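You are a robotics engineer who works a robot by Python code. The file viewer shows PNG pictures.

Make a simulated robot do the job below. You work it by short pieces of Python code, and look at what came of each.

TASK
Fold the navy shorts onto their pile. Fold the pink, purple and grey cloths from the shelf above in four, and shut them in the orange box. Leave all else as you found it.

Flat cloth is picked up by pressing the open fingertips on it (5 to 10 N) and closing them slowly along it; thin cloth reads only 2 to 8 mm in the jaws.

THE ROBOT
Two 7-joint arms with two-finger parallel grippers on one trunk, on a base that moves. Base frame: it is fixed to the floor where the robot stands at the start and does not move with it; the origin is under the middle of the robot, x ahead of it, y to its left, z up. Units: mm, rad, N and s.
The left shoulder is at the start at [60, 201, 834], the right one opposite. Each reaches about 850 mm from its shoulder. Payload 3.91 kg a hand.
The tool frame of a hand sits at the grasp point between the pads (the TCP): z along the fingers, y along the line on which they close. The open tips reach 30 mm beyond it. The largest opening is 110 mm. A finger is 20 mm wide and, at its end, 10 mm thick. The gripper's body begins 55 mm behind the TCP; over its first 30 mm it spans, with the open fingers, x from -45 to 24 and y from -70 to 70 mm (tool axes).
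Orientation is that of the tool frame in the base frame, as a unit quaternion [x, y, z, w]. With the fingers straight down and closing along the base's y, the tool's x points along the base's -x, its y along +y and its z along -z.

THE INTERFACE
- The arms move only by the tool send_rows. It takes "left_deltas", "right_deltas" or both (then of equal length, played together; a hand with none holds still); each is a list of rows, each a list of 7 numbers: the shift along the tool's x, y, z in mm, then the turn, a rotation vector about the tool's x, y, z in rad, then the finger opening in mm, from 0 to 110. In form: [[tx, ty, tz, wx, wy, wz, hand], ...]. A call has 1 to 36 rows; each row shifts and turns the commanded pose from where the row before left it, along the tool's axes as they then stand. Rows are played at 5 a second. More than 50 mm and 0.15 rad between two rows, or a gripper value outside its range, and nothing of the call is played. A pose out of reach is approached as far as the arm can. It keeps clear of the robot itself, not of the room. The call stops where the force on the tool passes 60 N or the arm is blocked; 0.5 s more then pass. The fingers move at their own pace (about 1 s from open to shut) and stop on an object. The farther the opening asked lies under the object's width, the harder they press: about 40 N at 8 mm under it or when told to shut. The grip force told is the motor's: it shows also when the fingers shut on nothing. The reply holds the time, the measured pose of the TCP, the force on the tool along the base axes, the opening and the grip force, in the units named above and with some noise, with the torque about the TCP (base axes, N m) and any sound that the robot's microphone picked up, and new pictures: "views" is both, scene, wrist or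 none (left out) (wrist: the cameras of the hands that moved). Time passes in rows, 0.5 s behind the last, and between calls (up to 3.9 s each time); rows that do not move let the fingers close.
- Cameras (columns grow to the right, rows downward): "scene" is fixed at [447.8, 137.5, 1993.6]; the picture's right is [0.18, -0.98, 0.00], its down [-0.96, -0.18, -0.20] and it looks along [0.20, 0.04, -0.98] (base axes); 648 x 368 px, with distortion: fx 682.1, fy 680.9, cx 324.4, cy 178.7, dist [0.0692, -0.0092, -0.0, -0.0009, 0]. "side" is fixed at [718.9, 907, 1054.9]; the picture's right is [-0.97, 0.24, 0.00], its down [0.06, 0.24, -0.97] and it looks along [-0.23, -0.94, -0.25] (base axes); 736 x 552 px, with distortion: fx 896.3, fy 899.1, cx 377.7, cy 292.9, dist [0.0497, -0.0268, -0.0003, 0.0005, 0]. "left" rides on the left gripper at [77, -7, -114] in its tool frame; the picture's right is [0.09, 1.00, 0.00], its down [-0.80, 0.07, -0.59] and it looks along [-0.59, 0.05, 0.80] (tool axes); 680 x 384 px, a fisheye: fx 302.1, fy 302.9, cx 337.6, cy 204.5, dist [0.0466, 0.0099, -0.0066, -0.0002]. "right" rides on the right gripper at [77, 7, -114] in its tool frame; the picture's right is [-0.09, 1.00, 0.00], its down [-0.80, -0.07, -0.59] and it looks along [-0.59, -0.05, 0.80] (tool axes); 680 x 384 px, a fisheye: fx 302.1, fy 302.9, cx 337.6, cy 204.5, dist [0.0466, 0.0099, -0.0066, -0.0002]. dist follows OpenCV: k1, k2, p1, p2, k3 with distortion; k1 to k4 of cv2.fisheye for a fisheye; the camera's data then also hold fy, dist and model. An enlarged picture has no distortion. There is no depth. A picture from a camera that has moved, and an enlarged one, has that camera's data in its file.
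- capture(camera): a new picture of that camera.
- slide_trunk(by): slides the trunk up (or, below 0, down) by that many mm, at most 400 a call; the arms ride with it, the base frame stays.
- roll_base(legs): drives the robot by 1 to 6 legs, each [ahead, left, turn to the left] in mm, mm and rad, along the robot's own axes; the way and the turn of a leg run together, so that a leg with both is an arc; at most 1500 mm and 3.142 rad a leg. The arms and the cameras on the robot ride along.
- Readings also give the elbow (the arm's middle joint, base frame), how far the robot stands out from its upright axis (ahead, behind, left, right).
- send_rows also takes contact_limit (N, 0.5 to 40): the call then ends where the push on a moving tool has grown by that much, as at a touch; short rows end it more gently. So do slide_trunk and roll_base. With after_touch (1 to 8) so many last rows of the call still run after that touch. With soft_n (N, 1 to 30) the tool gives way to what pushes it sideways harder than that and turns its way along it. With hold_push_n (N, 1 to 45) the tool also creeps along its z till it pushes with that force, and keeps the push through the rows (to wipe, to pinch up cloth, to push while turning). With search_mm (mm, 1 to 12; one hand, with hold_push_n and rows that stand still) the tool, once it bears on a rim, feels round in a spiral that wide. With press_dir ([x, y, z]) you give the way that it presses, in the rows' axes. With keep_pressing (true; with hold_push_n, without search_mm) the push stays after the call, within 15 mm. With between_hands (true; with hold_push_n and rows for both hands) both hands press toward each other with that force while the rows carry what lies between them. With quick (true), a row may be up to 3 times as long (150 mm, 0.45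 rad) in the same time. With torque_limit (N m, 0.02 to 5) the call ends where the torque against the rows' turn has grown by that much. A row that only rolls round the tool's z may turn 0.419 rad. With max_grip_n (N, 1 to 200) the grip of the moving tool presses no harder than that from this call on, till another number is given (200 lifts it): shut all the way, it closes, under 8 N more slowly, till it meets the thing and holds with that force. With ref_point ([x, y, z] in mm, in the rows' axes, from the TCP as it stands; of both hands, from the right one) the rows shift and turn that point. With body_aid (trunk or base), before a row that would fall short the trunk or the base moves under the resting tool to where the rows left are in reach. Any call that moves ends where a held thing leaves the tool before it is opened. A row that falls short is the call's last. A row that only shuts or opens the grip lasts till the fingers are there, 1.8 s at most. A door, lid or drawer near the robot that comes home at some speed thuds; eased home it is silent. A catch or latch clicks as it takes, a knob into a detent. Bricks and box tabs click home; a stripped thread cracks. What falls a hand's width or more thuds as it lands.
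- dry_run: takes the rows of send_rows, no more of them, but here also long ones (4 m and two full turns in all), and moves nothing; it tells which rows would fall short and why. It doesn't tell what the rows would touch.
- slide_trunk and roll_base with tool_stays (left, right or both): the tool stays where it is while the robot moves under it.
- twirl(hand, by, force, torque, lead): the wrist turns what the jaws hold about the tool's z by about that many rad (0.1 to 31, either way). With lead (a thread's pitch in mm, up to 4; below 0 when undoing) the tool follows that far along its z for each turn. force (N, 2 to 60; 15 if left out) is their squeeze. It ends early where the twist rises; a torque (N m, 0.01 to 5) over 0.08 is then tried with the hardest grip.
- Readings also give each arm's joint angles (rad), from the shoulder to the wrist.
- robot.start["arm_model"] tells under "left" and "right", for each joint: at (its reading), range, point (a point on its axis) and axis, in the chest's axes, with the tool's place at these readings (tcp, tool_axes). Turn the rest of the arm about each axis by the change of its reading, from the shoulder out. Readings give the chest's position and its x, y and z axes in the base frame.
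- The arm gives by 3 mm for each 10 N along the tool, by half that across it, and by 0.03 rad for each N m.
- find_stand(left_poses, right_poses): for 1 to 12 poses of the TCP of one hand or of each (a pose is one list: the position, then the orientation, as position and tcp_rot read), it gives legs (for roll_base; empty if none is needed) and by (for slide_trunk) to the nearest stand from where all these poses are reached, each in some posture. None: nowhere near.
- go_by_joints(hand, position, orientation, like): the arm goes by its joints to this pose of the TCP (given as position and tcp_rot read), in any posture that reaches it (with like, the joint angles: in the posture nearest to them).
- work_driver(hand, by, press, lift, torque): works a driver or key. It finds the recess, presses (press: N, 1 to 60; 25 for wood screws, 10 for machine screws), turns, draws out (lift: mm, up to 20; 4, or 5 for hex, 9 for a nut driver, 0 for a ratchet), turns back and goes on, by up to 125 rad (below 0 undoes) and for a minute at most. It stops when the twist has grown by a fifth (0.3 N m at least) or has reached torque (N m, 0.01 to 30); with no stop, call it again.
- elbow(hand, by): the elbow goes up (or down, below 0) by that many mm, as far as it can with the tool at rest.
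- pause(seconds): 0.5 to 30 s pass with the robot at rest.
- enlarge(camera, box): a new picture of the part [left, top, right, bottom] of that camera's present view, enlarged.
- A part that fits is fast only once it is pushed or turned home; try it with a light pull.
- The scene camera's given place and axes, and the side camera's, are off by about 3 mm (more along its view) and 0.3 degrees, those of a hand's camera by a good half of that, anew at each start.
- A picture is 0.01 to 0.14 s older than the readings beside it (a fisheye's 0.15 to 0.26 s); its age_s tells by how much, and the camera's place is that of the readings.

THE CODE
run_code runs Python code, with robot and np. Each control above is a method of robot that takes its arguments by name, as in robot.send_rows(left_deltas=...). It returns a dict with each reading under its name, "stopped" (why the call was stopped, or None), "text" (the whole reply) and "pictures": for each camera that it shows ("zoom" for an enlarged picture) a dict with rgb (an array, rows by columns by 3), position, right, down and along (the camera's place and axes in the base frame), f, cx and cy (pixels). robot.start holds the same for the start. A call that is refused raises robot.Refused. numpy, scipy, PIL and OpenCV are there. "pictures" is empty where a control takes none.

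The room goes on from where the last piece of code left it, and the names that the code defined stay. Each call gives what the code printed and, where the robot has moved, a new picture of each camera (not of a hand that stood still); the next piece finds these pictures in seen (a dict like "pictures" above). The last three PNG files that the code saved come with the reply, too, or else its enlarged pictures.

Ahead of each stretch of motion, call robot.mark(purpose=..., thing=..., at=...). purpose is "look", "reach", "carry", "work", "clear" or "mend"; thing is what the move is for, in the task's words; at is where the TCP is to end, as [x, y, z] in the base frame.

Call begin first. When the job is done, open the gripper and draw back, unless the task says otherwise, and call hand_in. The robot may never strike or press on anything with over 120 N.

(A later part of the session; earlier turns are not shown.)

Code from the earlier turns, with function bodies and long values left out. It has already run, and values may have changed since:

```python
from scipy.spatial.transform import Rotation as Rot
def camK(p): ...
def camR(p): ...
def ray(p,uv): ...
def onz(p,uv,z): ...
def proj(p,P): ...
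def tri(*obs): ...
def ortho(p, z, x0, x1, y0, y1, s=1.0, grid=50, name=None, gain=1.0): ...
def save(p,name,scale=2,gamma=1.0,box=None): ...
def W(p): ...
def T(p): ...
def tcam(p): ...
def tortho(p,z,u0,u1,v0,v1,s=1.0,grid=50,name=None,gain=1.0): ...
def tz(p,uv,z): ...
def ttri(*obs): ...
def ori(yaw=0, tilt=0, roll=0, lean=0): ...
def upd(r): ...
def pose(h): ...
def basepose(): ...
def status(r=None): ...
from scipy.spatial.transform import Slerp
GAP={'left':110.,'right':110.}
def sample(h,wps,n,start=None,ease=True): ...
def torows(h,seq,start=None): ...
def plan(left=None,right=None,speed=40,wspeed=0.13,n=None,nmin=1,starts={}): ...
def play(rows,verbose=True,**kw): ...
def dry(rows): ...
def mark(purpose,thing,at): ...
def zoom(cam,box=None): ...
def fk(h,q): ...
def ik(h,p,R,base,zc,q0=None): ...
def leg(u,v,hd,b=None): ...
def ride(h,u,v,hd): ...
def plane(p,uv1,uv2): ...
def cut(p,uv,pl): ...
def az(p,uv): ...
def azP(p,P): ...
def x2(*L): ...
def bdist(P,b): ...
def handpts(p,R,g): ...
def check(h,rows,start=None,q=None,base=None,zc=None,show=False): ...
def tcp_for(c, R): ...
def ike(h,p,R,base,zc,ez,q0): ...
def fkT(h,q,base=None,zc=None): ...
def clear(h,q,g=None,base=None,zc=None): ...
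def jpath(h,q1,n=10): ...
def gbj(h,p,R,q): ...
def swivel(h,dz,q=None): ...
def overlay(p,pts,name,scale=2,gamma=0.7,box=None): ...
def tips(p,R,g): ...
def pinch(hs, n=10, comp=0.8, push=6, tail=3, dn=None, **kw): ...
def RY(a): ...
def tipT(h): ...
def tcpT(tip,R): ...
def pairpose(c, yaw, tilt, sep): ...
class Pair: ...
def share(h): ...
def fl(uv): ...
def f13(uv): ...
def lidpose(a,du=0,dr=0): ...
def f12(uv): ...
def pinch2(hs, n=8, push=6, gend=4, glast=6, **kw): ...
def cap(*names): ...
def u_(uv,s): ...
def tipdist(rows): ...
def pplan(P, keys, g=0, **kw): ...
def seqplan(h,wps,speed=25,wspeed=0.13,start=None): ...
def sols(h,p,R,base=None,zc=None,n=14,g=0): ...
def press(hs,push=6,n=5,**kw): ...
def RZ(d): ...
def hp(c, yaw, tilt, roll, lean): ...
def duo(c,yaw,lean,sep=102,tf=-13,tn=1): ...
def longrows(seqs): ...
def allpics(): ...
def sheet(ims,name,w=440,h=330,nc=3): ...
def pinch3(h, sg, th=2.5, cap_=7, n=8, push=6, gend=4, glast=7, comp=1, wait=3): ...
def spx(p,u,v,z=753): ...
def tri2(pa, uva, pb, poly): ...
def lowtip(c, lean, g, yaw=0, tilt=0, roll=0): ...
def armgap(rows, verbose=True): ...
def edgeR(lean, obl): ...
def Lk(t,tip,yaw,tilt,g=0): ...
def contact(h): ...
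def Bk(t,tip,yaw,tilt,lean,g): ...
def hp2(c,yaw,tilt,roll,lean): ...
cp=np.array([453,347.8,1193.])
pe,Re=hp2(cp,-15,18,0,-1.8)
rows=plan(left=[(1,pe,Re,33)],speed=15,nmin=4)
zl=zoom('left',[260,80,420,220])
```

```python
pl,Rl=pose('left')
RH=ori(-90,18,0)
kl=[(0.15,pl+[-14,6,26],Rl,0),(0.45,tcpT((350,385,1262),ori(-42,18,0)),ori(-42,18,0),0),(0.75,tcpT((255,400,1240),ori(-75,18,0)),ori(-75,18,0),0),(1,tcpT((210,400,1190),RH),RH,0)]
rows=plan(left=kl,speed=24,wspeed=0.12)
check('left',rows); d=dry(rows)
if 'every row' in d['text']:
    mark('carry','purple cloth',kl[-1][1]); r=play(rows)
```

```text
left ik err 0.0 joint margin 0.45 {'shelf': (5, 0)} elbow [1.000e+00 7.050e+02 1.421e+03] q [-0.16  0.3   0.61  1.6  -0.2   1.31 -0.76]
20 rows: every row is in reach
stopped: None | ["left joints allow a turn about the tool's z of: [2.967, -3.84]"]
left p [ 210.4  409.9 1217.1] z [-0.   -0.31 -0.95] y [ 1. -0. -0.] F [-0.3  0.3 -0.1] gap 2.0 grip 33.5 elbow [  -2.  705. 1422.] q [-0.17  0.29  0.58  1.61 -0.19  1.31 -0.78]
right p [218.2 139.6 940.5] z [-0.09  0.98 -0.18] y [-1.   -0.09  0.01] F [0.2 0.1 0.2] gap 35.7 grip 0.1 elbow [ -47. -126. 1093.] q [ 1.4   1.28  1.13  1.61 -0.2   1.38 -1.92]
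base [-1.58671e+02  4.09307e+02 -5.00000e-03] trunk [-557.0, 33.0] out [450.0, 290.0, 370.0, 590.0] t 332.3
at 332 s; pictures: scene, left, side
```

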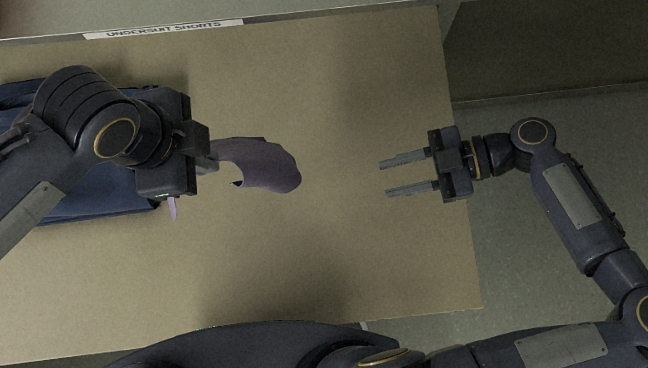

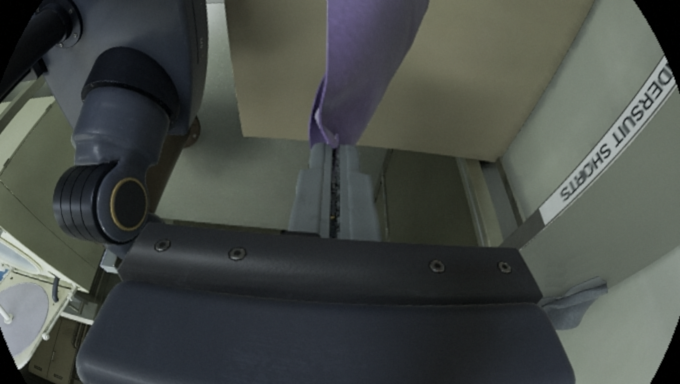

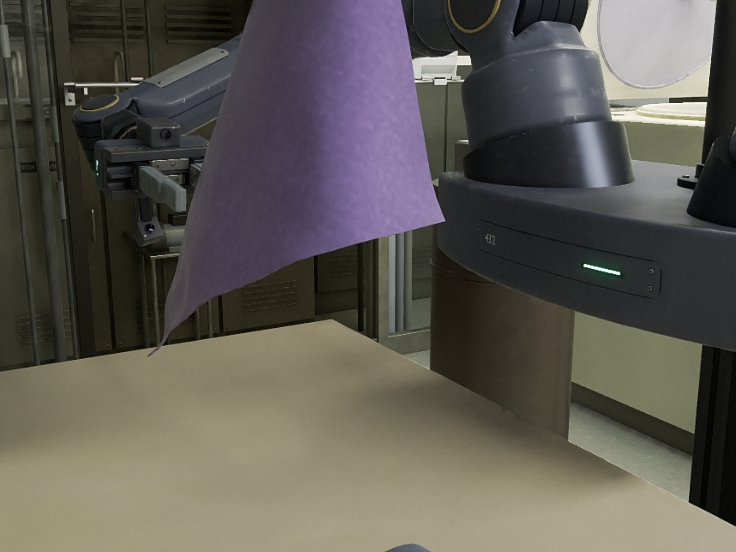

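```python
c1=cap('side','scene','right')
zd=zoom('side',[100,0,520,420]); zs=zoom('scene',[140,100,340,260]); zr=zoom('right',[200,0,480,260])
save(zd,'a.png',scale=1.3,gamma=0.7); save(zs,'b.png',scale=1.4,gamma=0.7); save(zr,'c.png',scale=1.4,gamma=0.7)
```

```text
at 337 s; pictures: a.png, b.png, c.png
```

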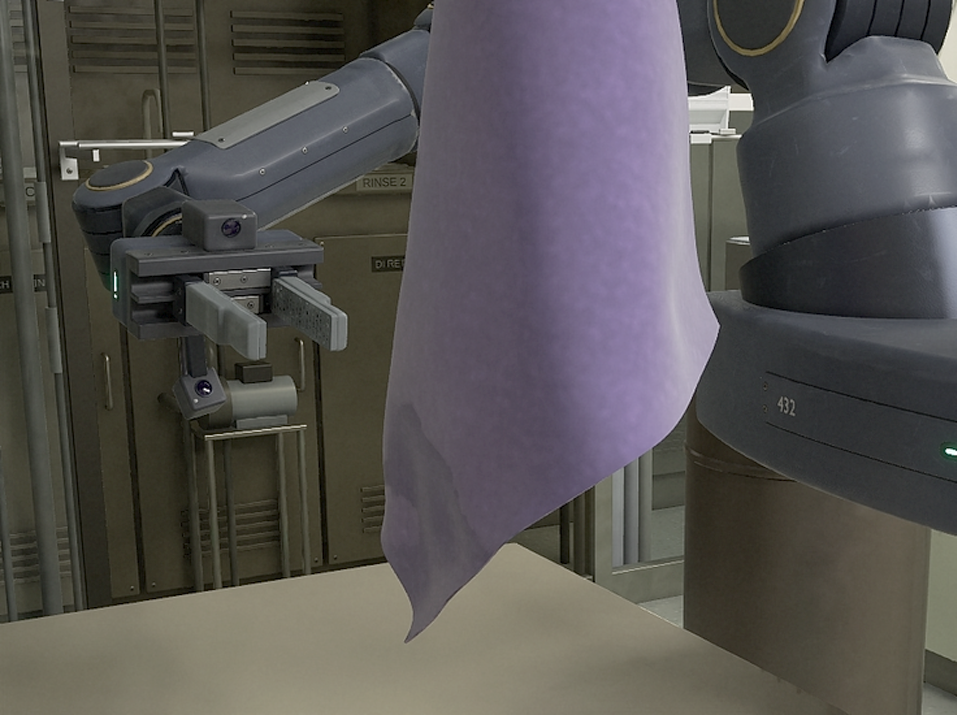

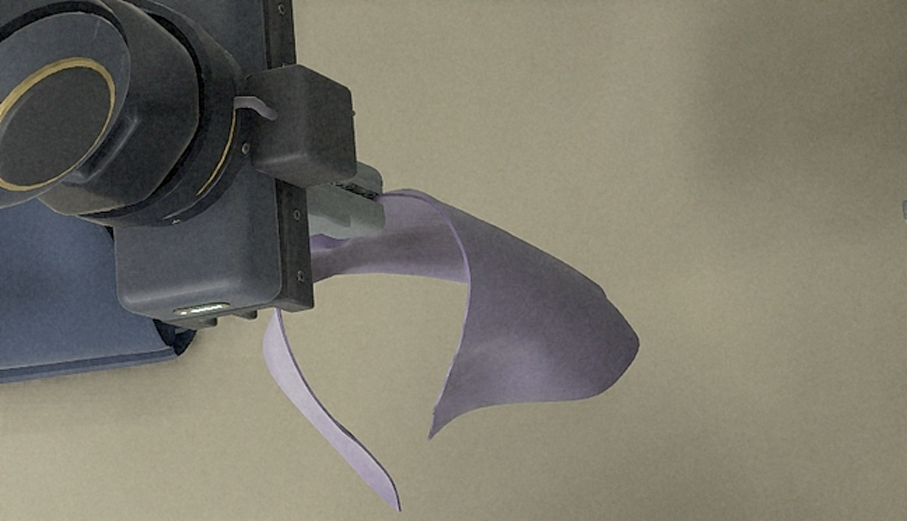

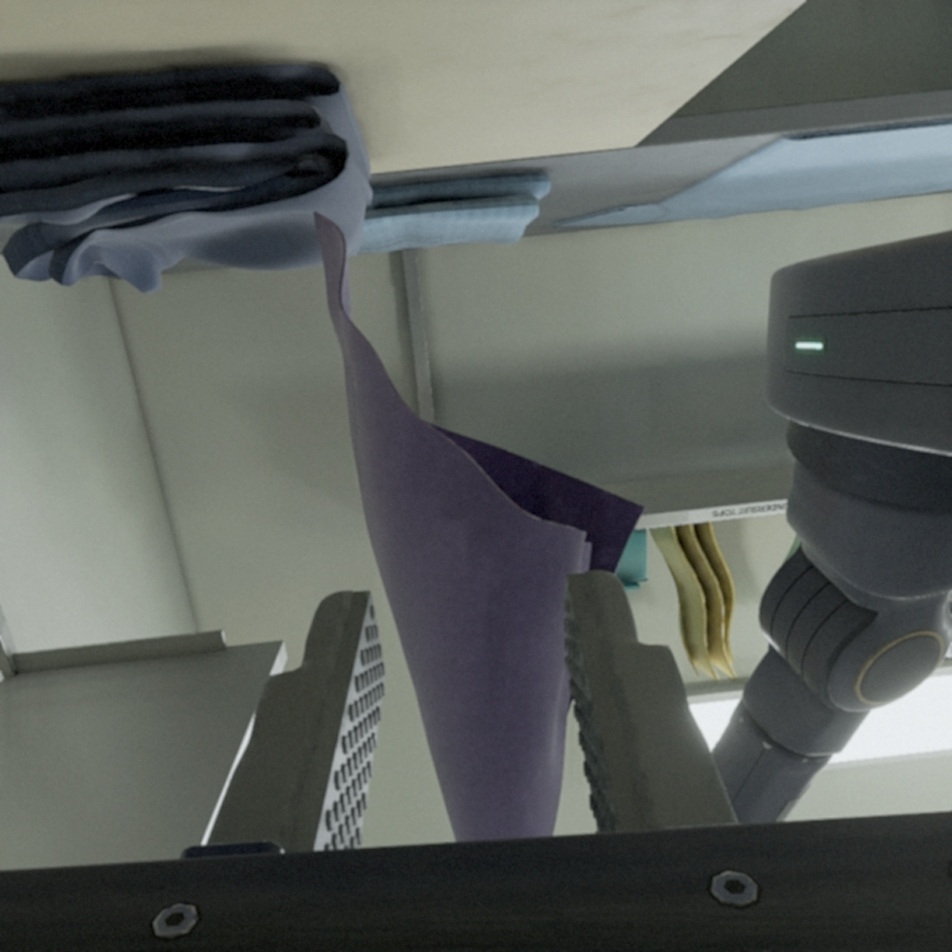

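```python
print('B',ttri((zs,np.array([399,510])/1.4),(zr,np.array([643,507])/1.4),(zd,np.array([719,326])/1.3)))
print('D',ttri((zs,np.array([430,437])/1.4),(zr,np.array([586,531])/1.4)))
print('C',ttri((zd,np.array([405,642])/1.3),(zr,np.array([315,213])/1.4)))
print(tz(zs,np.array([(399,510),(385,478),(345,425),(300,380),(275,330)])/1.4,930))
zd2=zoom('side',[100,0,520,420]); zs2=zoom('scene',[140,100,340,260])
save(zd2,'a.png',scale=1.3,gamma=0.7); save(zs2,'b.png',scale=1.4,gamma=0.7)
```

```text
B (array([118.2, 418.6, 966.5]), [4.4, 5.7, 5.2])
D (array([147.2, 404.3, 974.1]), [3.4, 3.4])
C (array([249. , 377.7, 837.9]), [3.2, 3.2])
[[123.4 427.8 930. ]
 [139.4 433.3 930. ]
 [167.  450.4 930. ]
 [191.3 470.4 930. ]
 [217.1 480.8 930. ]]
at 340 s; pictures: a.png, b.png
```

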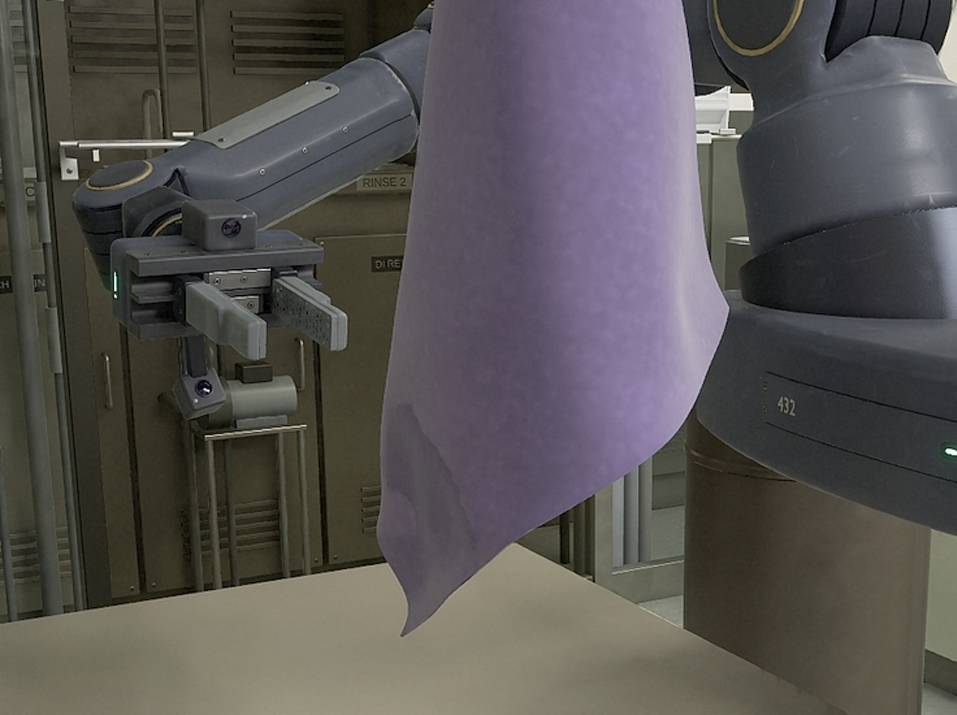

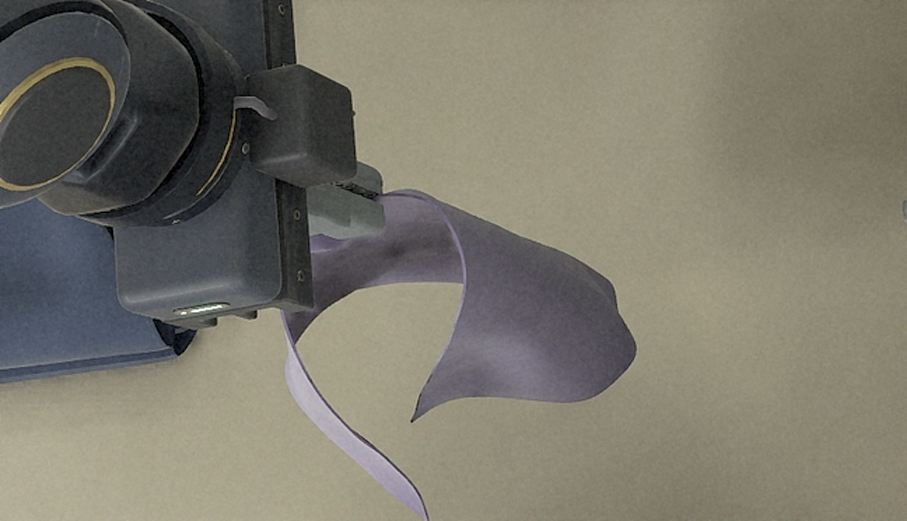

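```python
RH=ori(-32,18,0); RW=ori(90,82,0)
rows=plan(left=[(1,tcpT((265,390,1190),RH),RH,0)],right=[(1,tcpT((204,235,975),RW),RW,36)],speed=14,wspeed=0.075)
check('left',rows); check('right',rows); d=dry(rows); armgap(rows)
if 'every row' in d['text']:
    mark('reach','purple cloth',tcpT((204,340,975),RW)); r=play(rows)
```

```text
left ik err 0.0 joint margin 0.71 {} elbow [   7.  670. 1428.] q [-0.45  0.35  0.37  1.56 -0.47  1.23  0.35]
right ik err 0.0 joint margin 0.63 {} elbow [ -63. -128. 1103.] q [ 1.45  1.25  1.19  1.89 -0.14  1.1  -1.85]
16 rows: every row is in reach
arm gap [326. 321. 315. 309. 303. 297. 291. 286. 280. 275. 270. 265. 260. 255.
 251. 249.]
stopped: None | ["left joints allow a turn about the tool's z of: [3.665, -2.793]", "right joints allow a turn about the tool's z of: [5.934, -1.92]"]
left p [ 256.9  394.2 1219.2] z [ 0.27 -0.16 -0.95] y [0.53 0.85 0.01] F [-0.4  0.1  0.1] gap 2.0 grip 32.9 elbow [   5.  670. 1429.] q [-0.46  0.35  0.37  1.56 -0.48  1.23  0.36]
right p [203.9 204.9 978.8] z [-0.    0.99 -0.14] y [-1. -0.  0.] F [0.1 0.1 0.1] gap 35.7 grip 0.1 elbow [ -64. -128. 1104.] q [ 1.44  1.25  1.19  1.89 -0.13  1.09 -1.85]
base [-1.58671e+02  4.09307e+02 -5.00000e-03] trunk [-557.0, 33.0] out [450.0, 290.0, 340.0, 600.0] t 343.4
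at 343 s; pictures: scene, right, left, side
```

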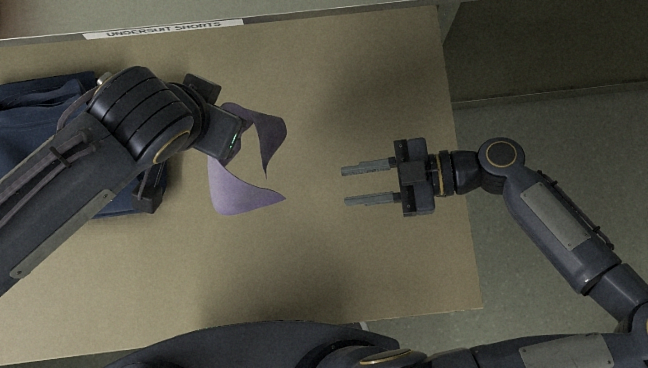

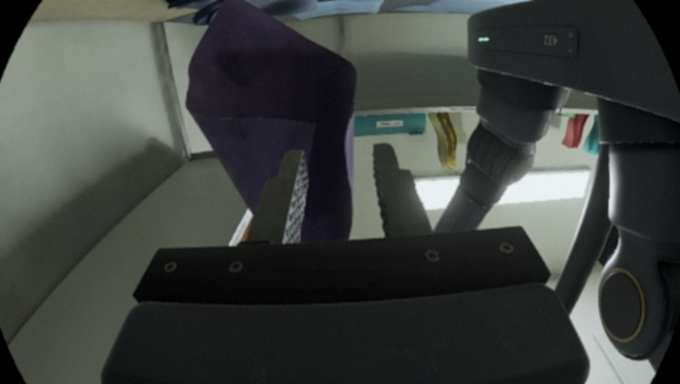

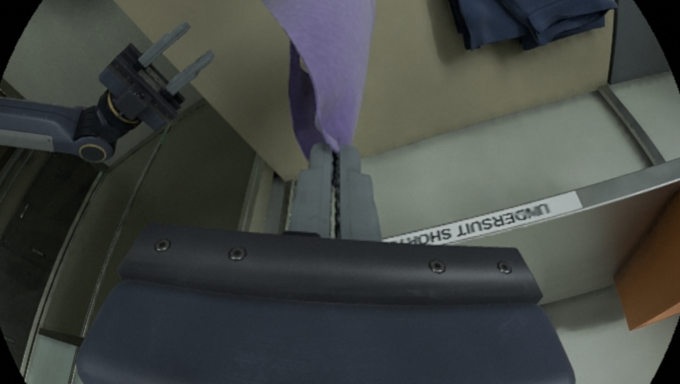

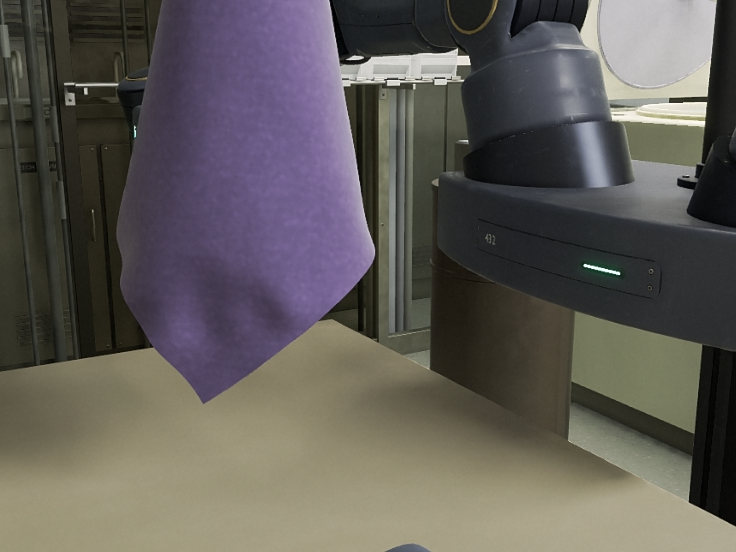

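```python
zd=zoom('side',[40,0,460,420]); zs=zoom('scene',[170,80,370,240]); zr=zoom('right',[220,20,460,260])
save(zd,'a.png',scale=1.3,gamma=0.7); save(zs,'b.png',scale=1.4,gamma=0.7); save(zr,'c.png',scale=1.4,gamma=0.7)
```

```text
at 345 s; pictures: a.png, b.png, c.png
```

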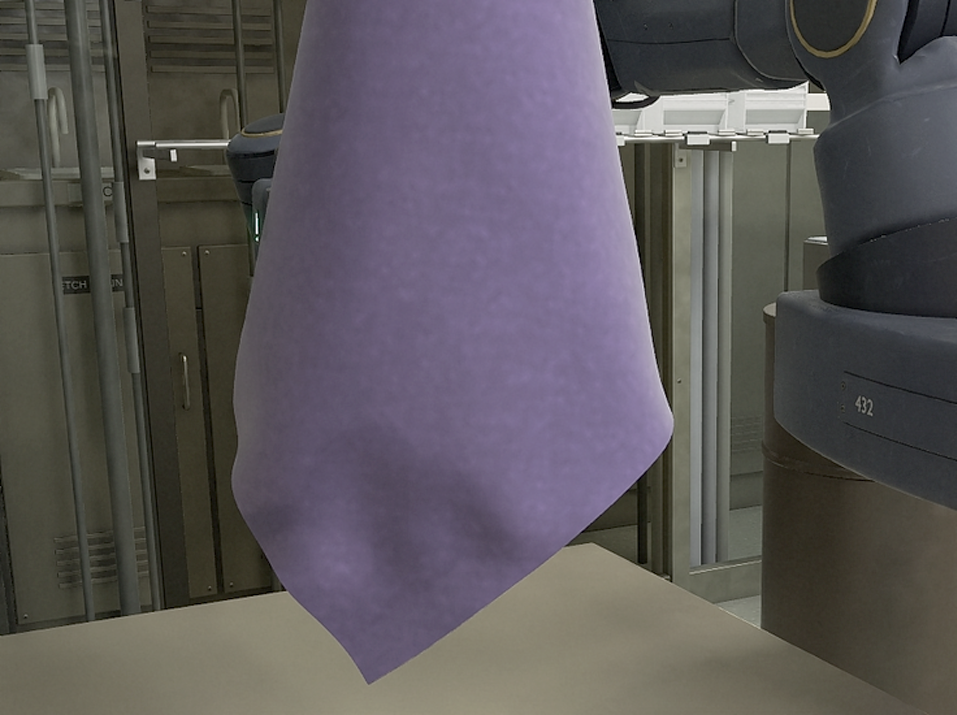

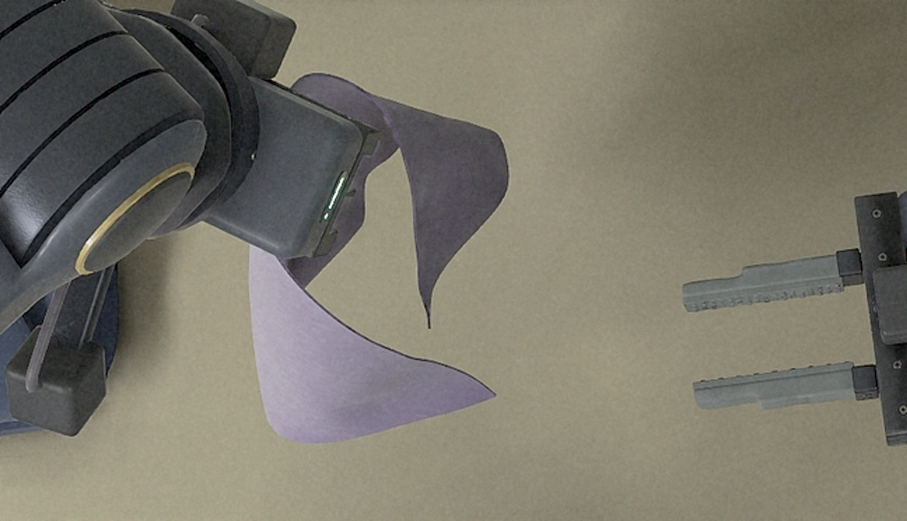

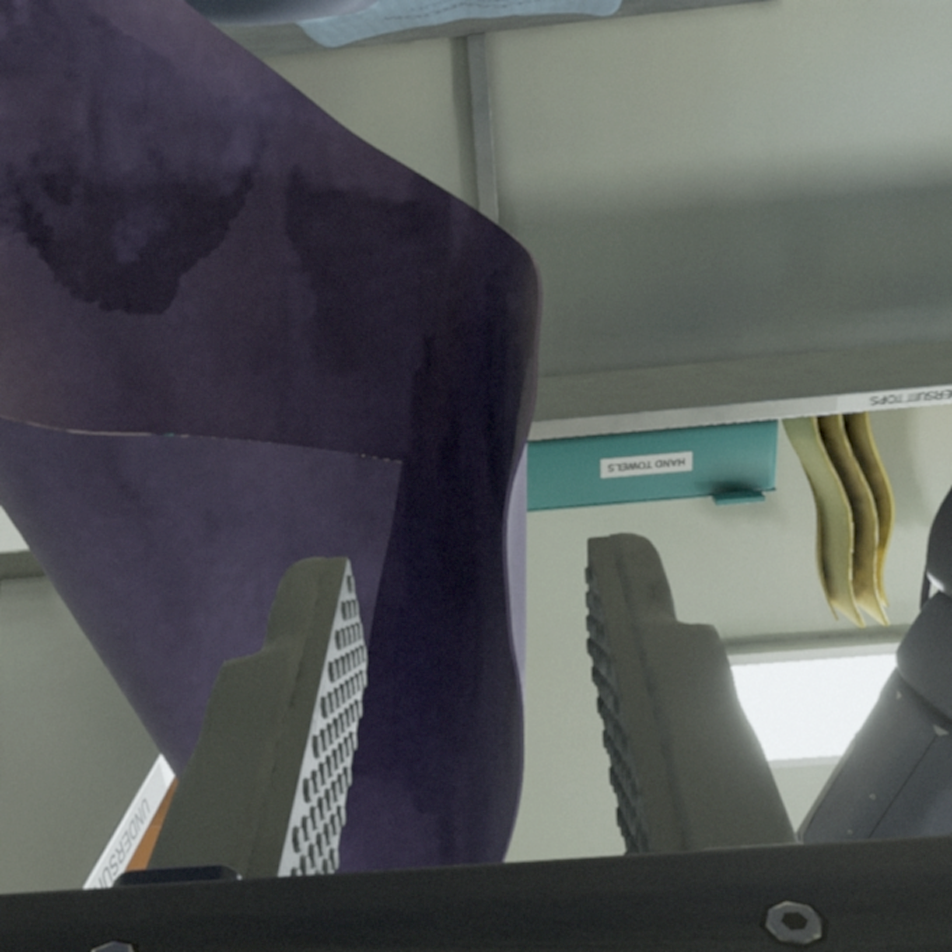

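```python
for uv in[(520,460),(505,505),(508,600)]:
    print(ttri((zs,np.array([496,395])/1.4),(zr,np.array(uv)/1.4)))
print('D',ttri((zs,np.array([429,328])/1.4),(zr,np.array([404,461])/1.4)))
print(tz(zs,np.array([(496,395),(450,368),(410,357),(350,330),(440,415),(380,432)])/1.4,967))
zr2=zoom('right',[310,100,400,200]); zs2=zoom('scene',[170,80,370,240])
save(zs2,'b.png',scale=1.4,gamma=0.7); save(zr2,'c.png',scale=1.2,gamma=0.45)
```

```text
(array([191.8, 325.3, 975.4]), [0.1, 0.1])
(array([193.2, 324.8, 985.2]), [2.9, 2.9])
(array([ 191.6,  323.6, 1008.5]), [5.5, 5.5])
D (array([223.9, 353.3, 980.1]), [2.2, 2.2])
[[193.5 325.6 967. ]
 [208.7 345.9 967. ]
 [216.  364.1 967. ]
 [232.  391.1 967. ]
 [186.9 352.6 967. ]
 [182.  381.3 967. ]]
at 345 s; pictures: b.png, c.png
```

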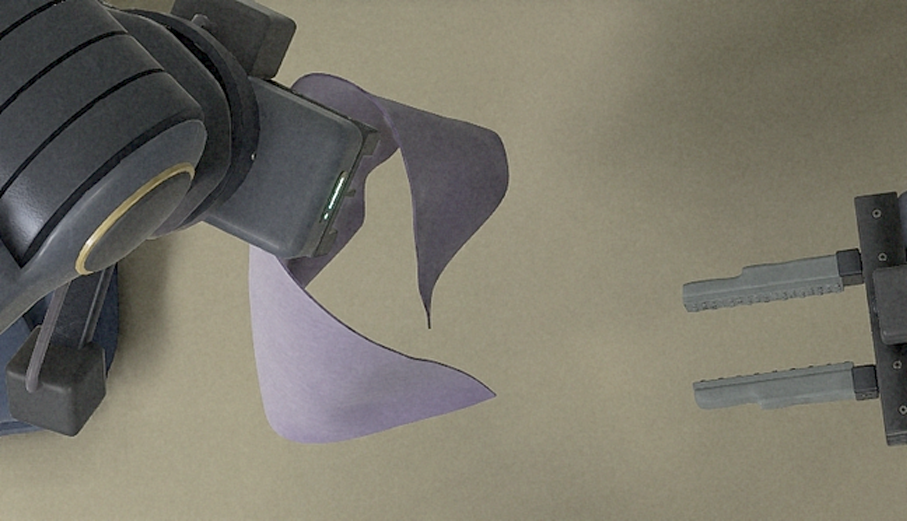

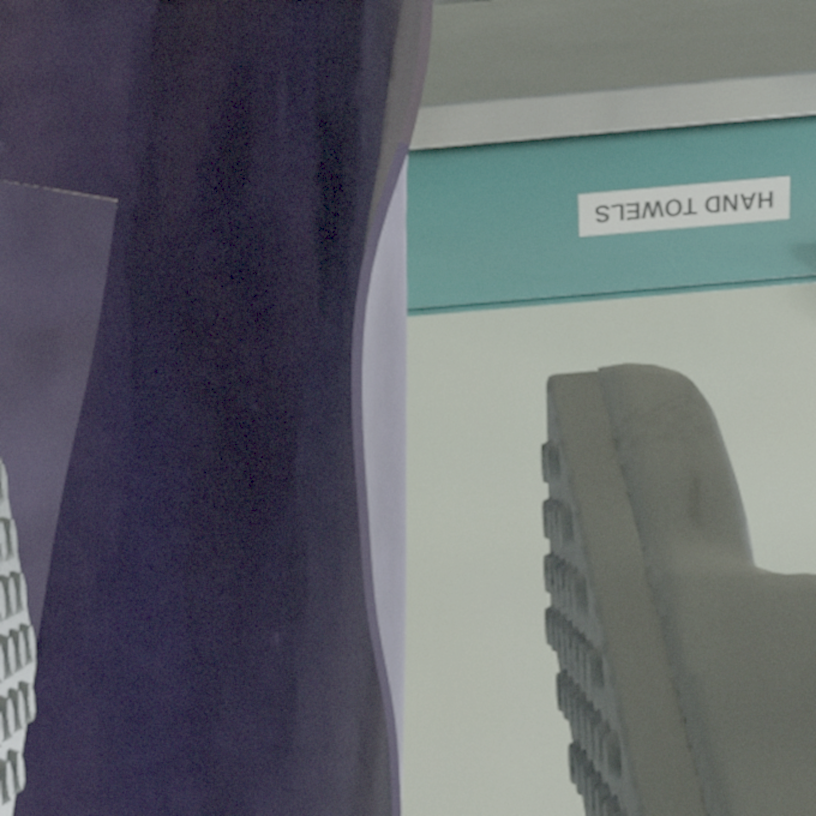

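```python
for uv in[(432,10),(428,60),(415,120),(402,160),(375,230),(356,330),(365,560)]:
    print(uv,ttri((zs2,np.array([496,395])/1.4),(zr2,np.array(uv)/1.2)))
zr3=zoom('right',[325,60,385,140]); save(zr3,'c.png',scale=1.3,gamma=0.45)
zl=zoom('left',[200,0,400,160]); save(zl,'b.png',scale=1.2,gamma=0.7)
```

```text
(432, 10) (array([190.7, 325.9, 958.5]), [4.2, 4.2])
(428, 60) (array([190.6, 325.7, 963.1]), [3.5, 3.5])
(415, 120) (array([191. , 325.6, 968.6]), [2.2, 2.2])
(402, 160) (array([191.4, 325.4, 972.2]), [1.1, 1.1])
(375, 230) (array([192.5, 325.1, 978.6]), [1.1, 1.1])
(356, 330) (array([193. , 324.6, 988.3]), [3.3, 3.3])
(365, 560) (array([ 191.3,  323.3, 1013. ]), [6.0, 6.0])
at 345 s; pictures: c.png, b.png
```

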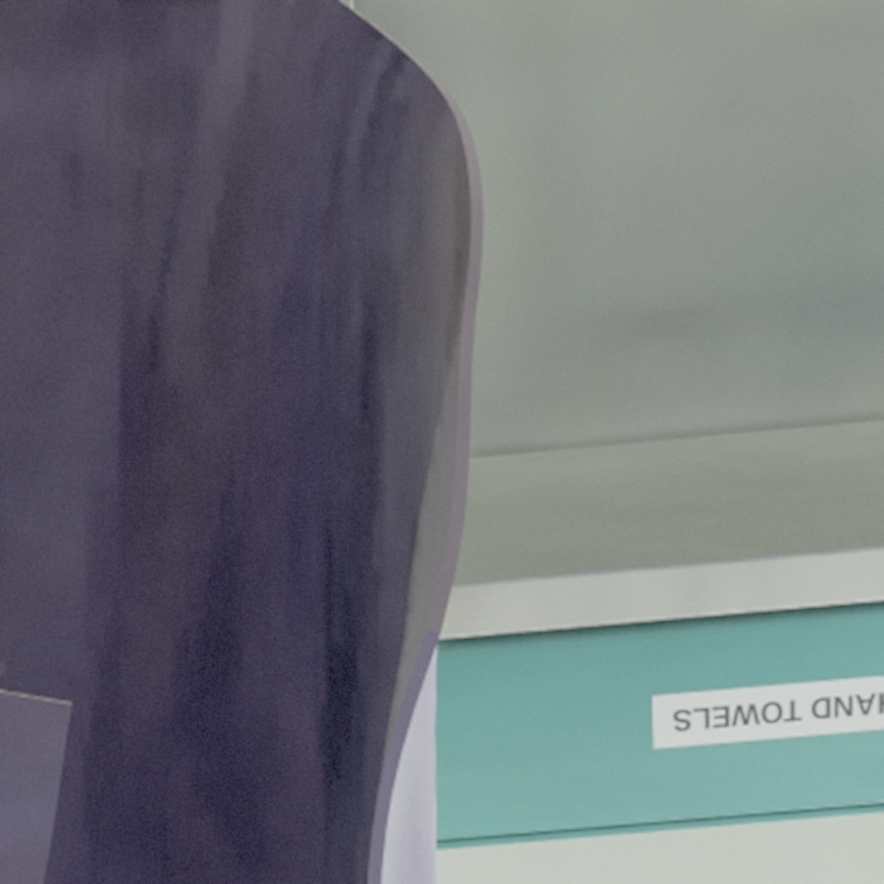

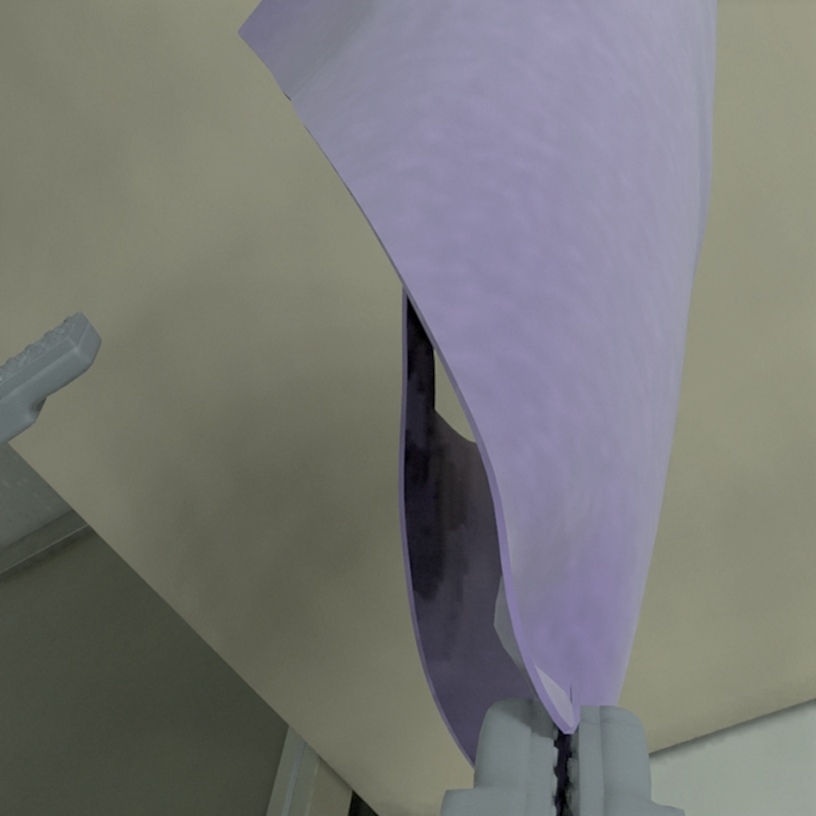

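```python
B,e_=ttri((zs2,np.array([496,395])/1.4),(zr3,np.array([433,633])/1.3),(zl,np.array([238,33])/1.2)); print(B,e_)
def tri3(pa,uva,pb,poly,z0=900,z1=1100):
    best=None; poly=np.array(poly,float)
    for i in range(len(poly)-1):
        for f in np.linspace(0,1,12):
            x,e=ttri((pa,np.array(uva,float)),(pb,poly[i]*(1-f)+poly[i+1]*f))
            if best is None or sum(e)<best[0]: best=(sum(e),x)
    return best[1]
pr_=np.array([(410,148),(375,230),(358,300),(356,400),(365,560),(385,700),(397,810)])/1.2
for uv in[(265,63),(290,100),(320,148),(360,215)]: print(tri3(zl,np.array(uv)/1.2,zr2,pr_))
ps_=np.array([(496,395),(470,377),(440,363),(410,357),(380,345),(350,330),(300,290)])/1.4
for uv in[(265,63),(290,100),(320,148),(360,215)]: print(tri3(zl,np.array(uv)/1.2,zs2,ps_))
```

```text
[190.8 326.2 970.6] [2.1, 0.8, 1.5]
[195.6 335.3 988.1]
[ 196.   356.4 1046.8]
[ 198.5  364.6 1068.1]
[ 204.2  367.5 1072. ]
[196.9 331.3 976.7]
[ 200.9  343.9 1010.9]
[ 200.2  366.5 1075.3]
[ 204.2  379.2 1112. ]
at 345 s; pictures: none, as the robot has not moved
```

```python
RW=ori(92,80,0); tb=np.array([190.5,350,972.])
rows=seqplan('right',[[(0.6,tcpT(tb,RW)-RW.apply([0,0,42]),RW,36),(1,tcpT(tb,RW),RW,36)],(None,0)],speed=20)
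d=dry(rows); armgap(rows)
if 'every row' in d['text']:
    mark('reach','purple cloth',tcpT(tb,RW)); r=play(rows)
    zs=zoom('scene',[170,80,370,240]); zr=zoom('right',[260,60,420,250]); save(zs,'b.png',scale=1.4,gamma=0.7); save(zr,'c.png',scale=1.3,gamma=0.55)
```

```text
9 rows: every row is in reach
arm gap [245. 234. 224. 217. 211. 204. 198. 196. 196.]
stopped: None | ["right joints allow a turn about the tool's z of: [5.934, -1.92]"]
left p [ 256.9  394.3 1219.3] z [ 0.27 -0.16 -0.95] y [0.53 0.85 0.01] F [-0.4  0.2  0.1] gap 2.0 grip 33.2 elbow [   5.  670. 1429.] q [-0.46  0.35  0.37  1.56 -0.48  1.23  0.36]
right p [191.7 321.4 977.2] z [-0.04  0.98 -0.18] y [-1.   -0.04 -0.  ] F [ 0.1 -0.2  0. ] gap 2.0 grip 40.0 elbow [   7. -112. 1097.] q [ 1.22  1.29  1.12  2.09 -0.18  0.71 -1.77]
base [-1.58671e+02  4.09307e+02 -5.00000e-03] trunk [-557.0, 33.0] out [450.0, 290.0, 340.0, 590.0] t 347.9
at 348 s; pictures: scene, right, side, b.png, c.png
```

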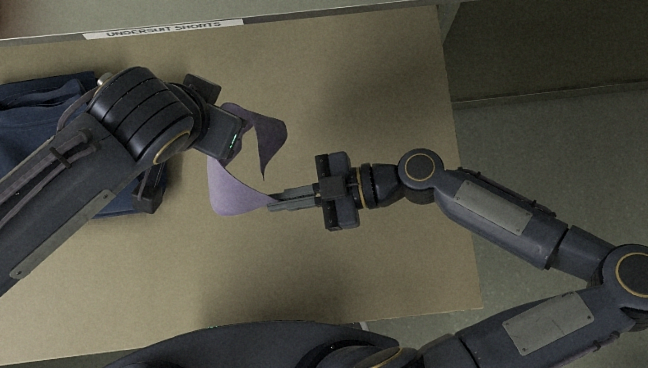

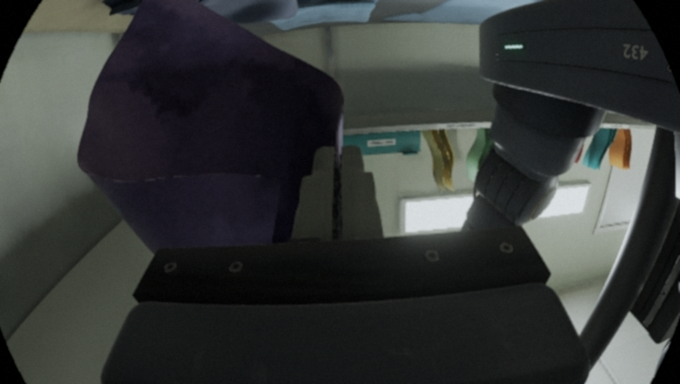

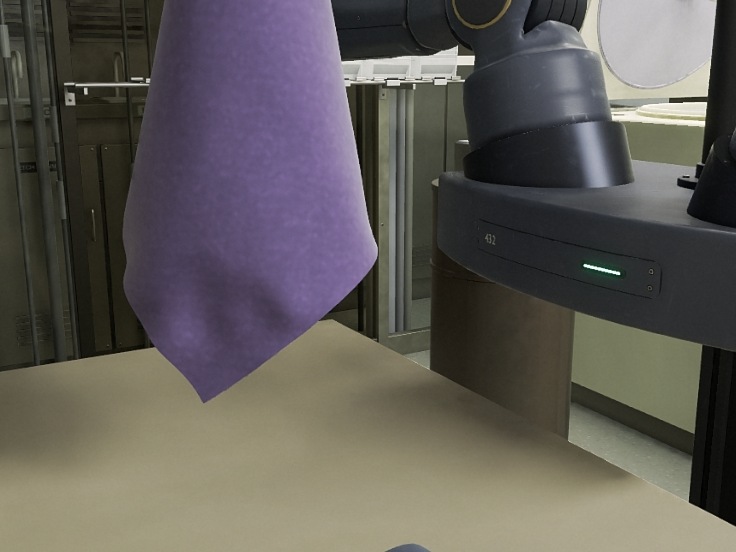

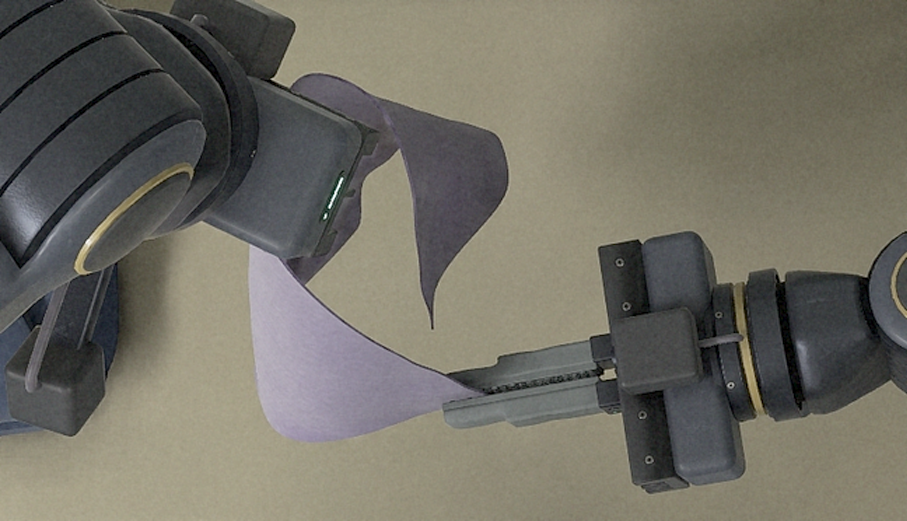

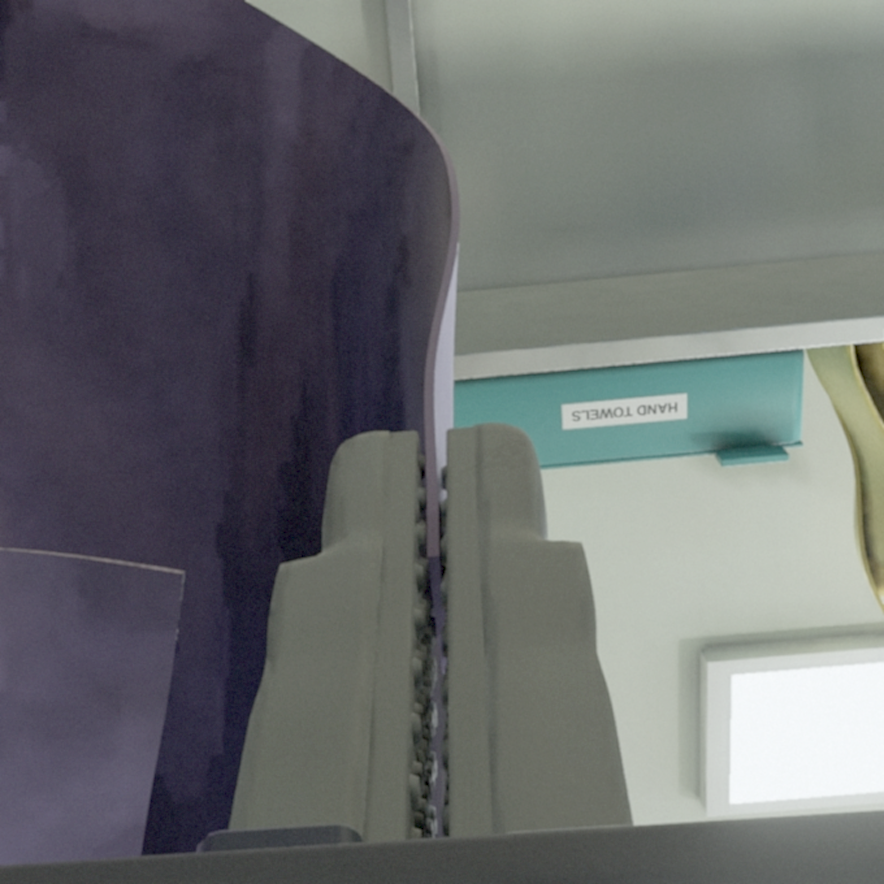

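```python
tL,tR=tipT('left'),tipT('right'); Rl=pose('left')[1]; Rr=pose('right')[1]
d0=(tL-tR)/np.linalg.norm(tL-tR); c0=(tL+tR)/2; print(np.linalg.norm(tL-tR))
RLf=ori(-90,50,180); RRf=ori(90,12,0); c1=np.array([140,148,1075.]); SP=229
def slv(a,b,f):
    w=np.arccos(a@b); return (np.sin((1-f)*w)*a+np.sin(f*w)*b)/np.sin(w)
sl=Slerp([0,1],Rot.concatenate([Rl,RLf])); sr=Slerp([0,1],Rot.concatenate([Rr,RRf]))
print(np.degrees((Rl.inv()*RLf).magnitude()),(RLf*Rl.inv()).as_rotvec())
kl=[];kr=[]
for f in(0.25,0.5,0.75,1):
    dd=slv(d0,np.array([0,1.,0]),f); cc=c0+(c1-c0)*f+[0,0,25*np.sin(np.pi*f)]; s_=SP-4*np.sin(np.pi*f)
    kl.append((f,tcpT(cc+dd*s_/2,sl(f)),sl(f),0)); kr.append((f,tcpT(cc-dd*s_/2,sr(f)),sr(f),0))
rows=plan(left=kl,right=kr,speed=26,wspeed=0.125)
check('left',rows); check('right',rows); d=dry(rows); m=armgap(rows); print(tipdist(rows))
if 'every row' in d['text'] and m>0:
    mark('carry','purple cloth',kr[-1][1]); r=play(rows)
```

```text
234.36773020024302
132.74704869546895 [-0.69460938  1.23021318  1.83629904]
left ik err 0.0 joint margin 0.51 {} elbow [  38.  668. 1416.] q [-0.34  0.45  0.4   2.14  0.76  0.33  1.56]
right ik err 0.0 joint margin 0.1 {} elbow [-161.   13. 1382.] q [ 2.15  0.32  1.9   1.89 -0.46  1.34 -1.72]
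21 rows: every row is in reach
arm gap [195. 194. 193. 193. 194. 196. 197. 197. 198. 199. 201. 202. 203. 205.
 206. 207. 209. 209. 210. 211. 212.]
[233. 230. 227. 226. 226. 226. 226. 225. 225. 225. 225. 225. 225. 226.
 226. 227. 227. 227. 228. 229. 229.]
stopped: None | ["left joints allow a turn about the tool's z of: [6.283, -1.745]", "right joints allow a turn about the tool's z of: [4.712, -1.92]"]
left p [ 140.3  285.1 1093.9] z [-0.   -0.77 -0.64] y [-1.  0.  0.] F [-0.5  0.4 -0.1] gap 2.0 grip 32.5 elbow [  39.  671. 1415.] q [-0.32  0.44  0.42  2.14  0.75  0.33  1.57]
right p [ 139.4   26.6 1104.8] z [-0.    0.21 -0.98] y [-1.  0.  0.] F [-0.3 -0.2 -0.7] gap 2.0 grip 39.9 elbow [-1.670e+02 -1.000e+00  1.371e+03] q [ 2.11  0.38  1.91  1.9  -0.5   1.38 -1.66]
base [-1.58671e+02  4.09307e+02 -5.00000e-03] trunk [-557.0, 33.0] out [360.0, 290.0, 340.0, 510.0] t 352.6
at 353 s; pictures: scene, right, left, side
```

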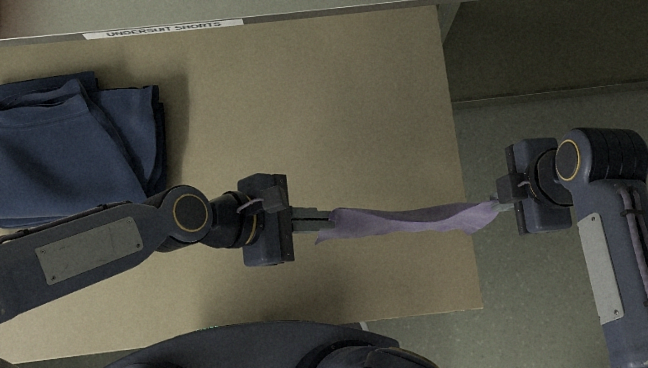

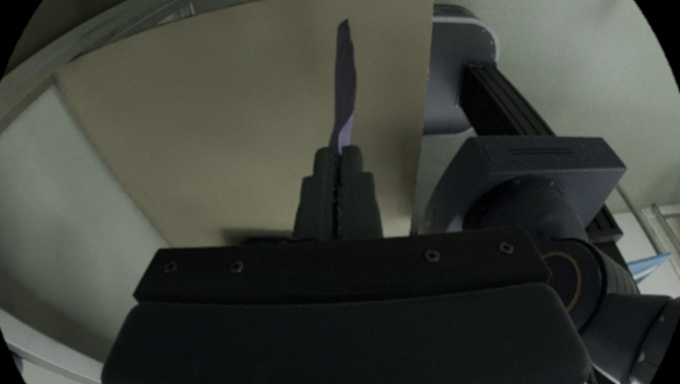

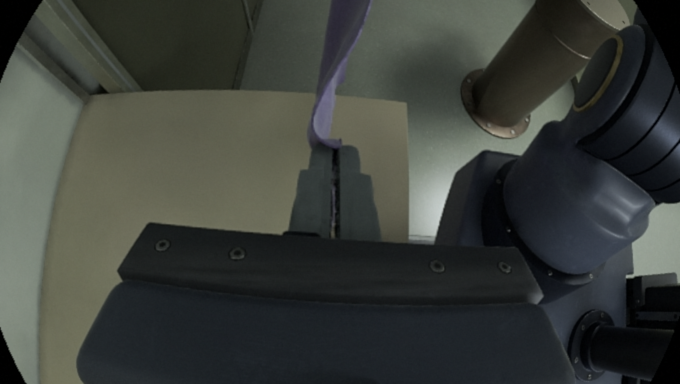

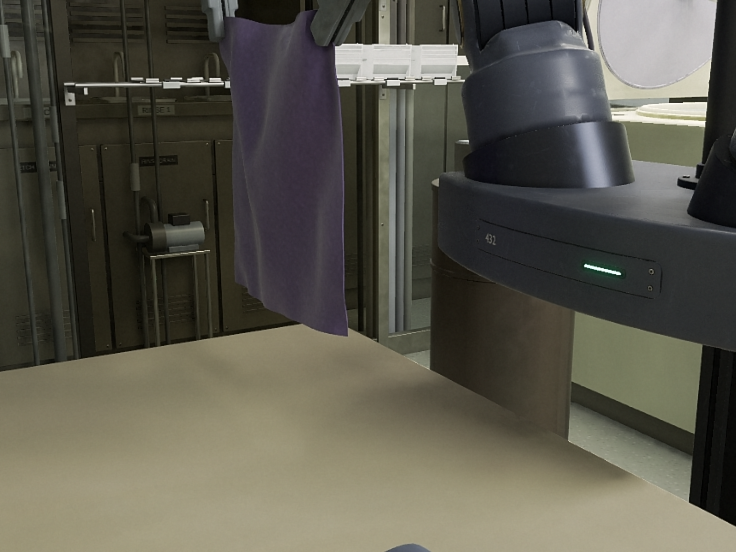

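```python
zd=zoom('side',[150,0,420,360]); zs=zoom('scene',[270,150,530,280]); zr=zoom('right',[280,0,400,170])
save(zd,'a.png',scale=1.7,gamma=0.6); save(zs,'b.png',scale=1.5,gamma=0.7); save(zr,'c.png',scale=1.0,gamma=0.55)
print(zd['rgb'].shape)
```

```text
(550, 736, 3)
at 354 s; pictures: a.png, b.png, c.png
```

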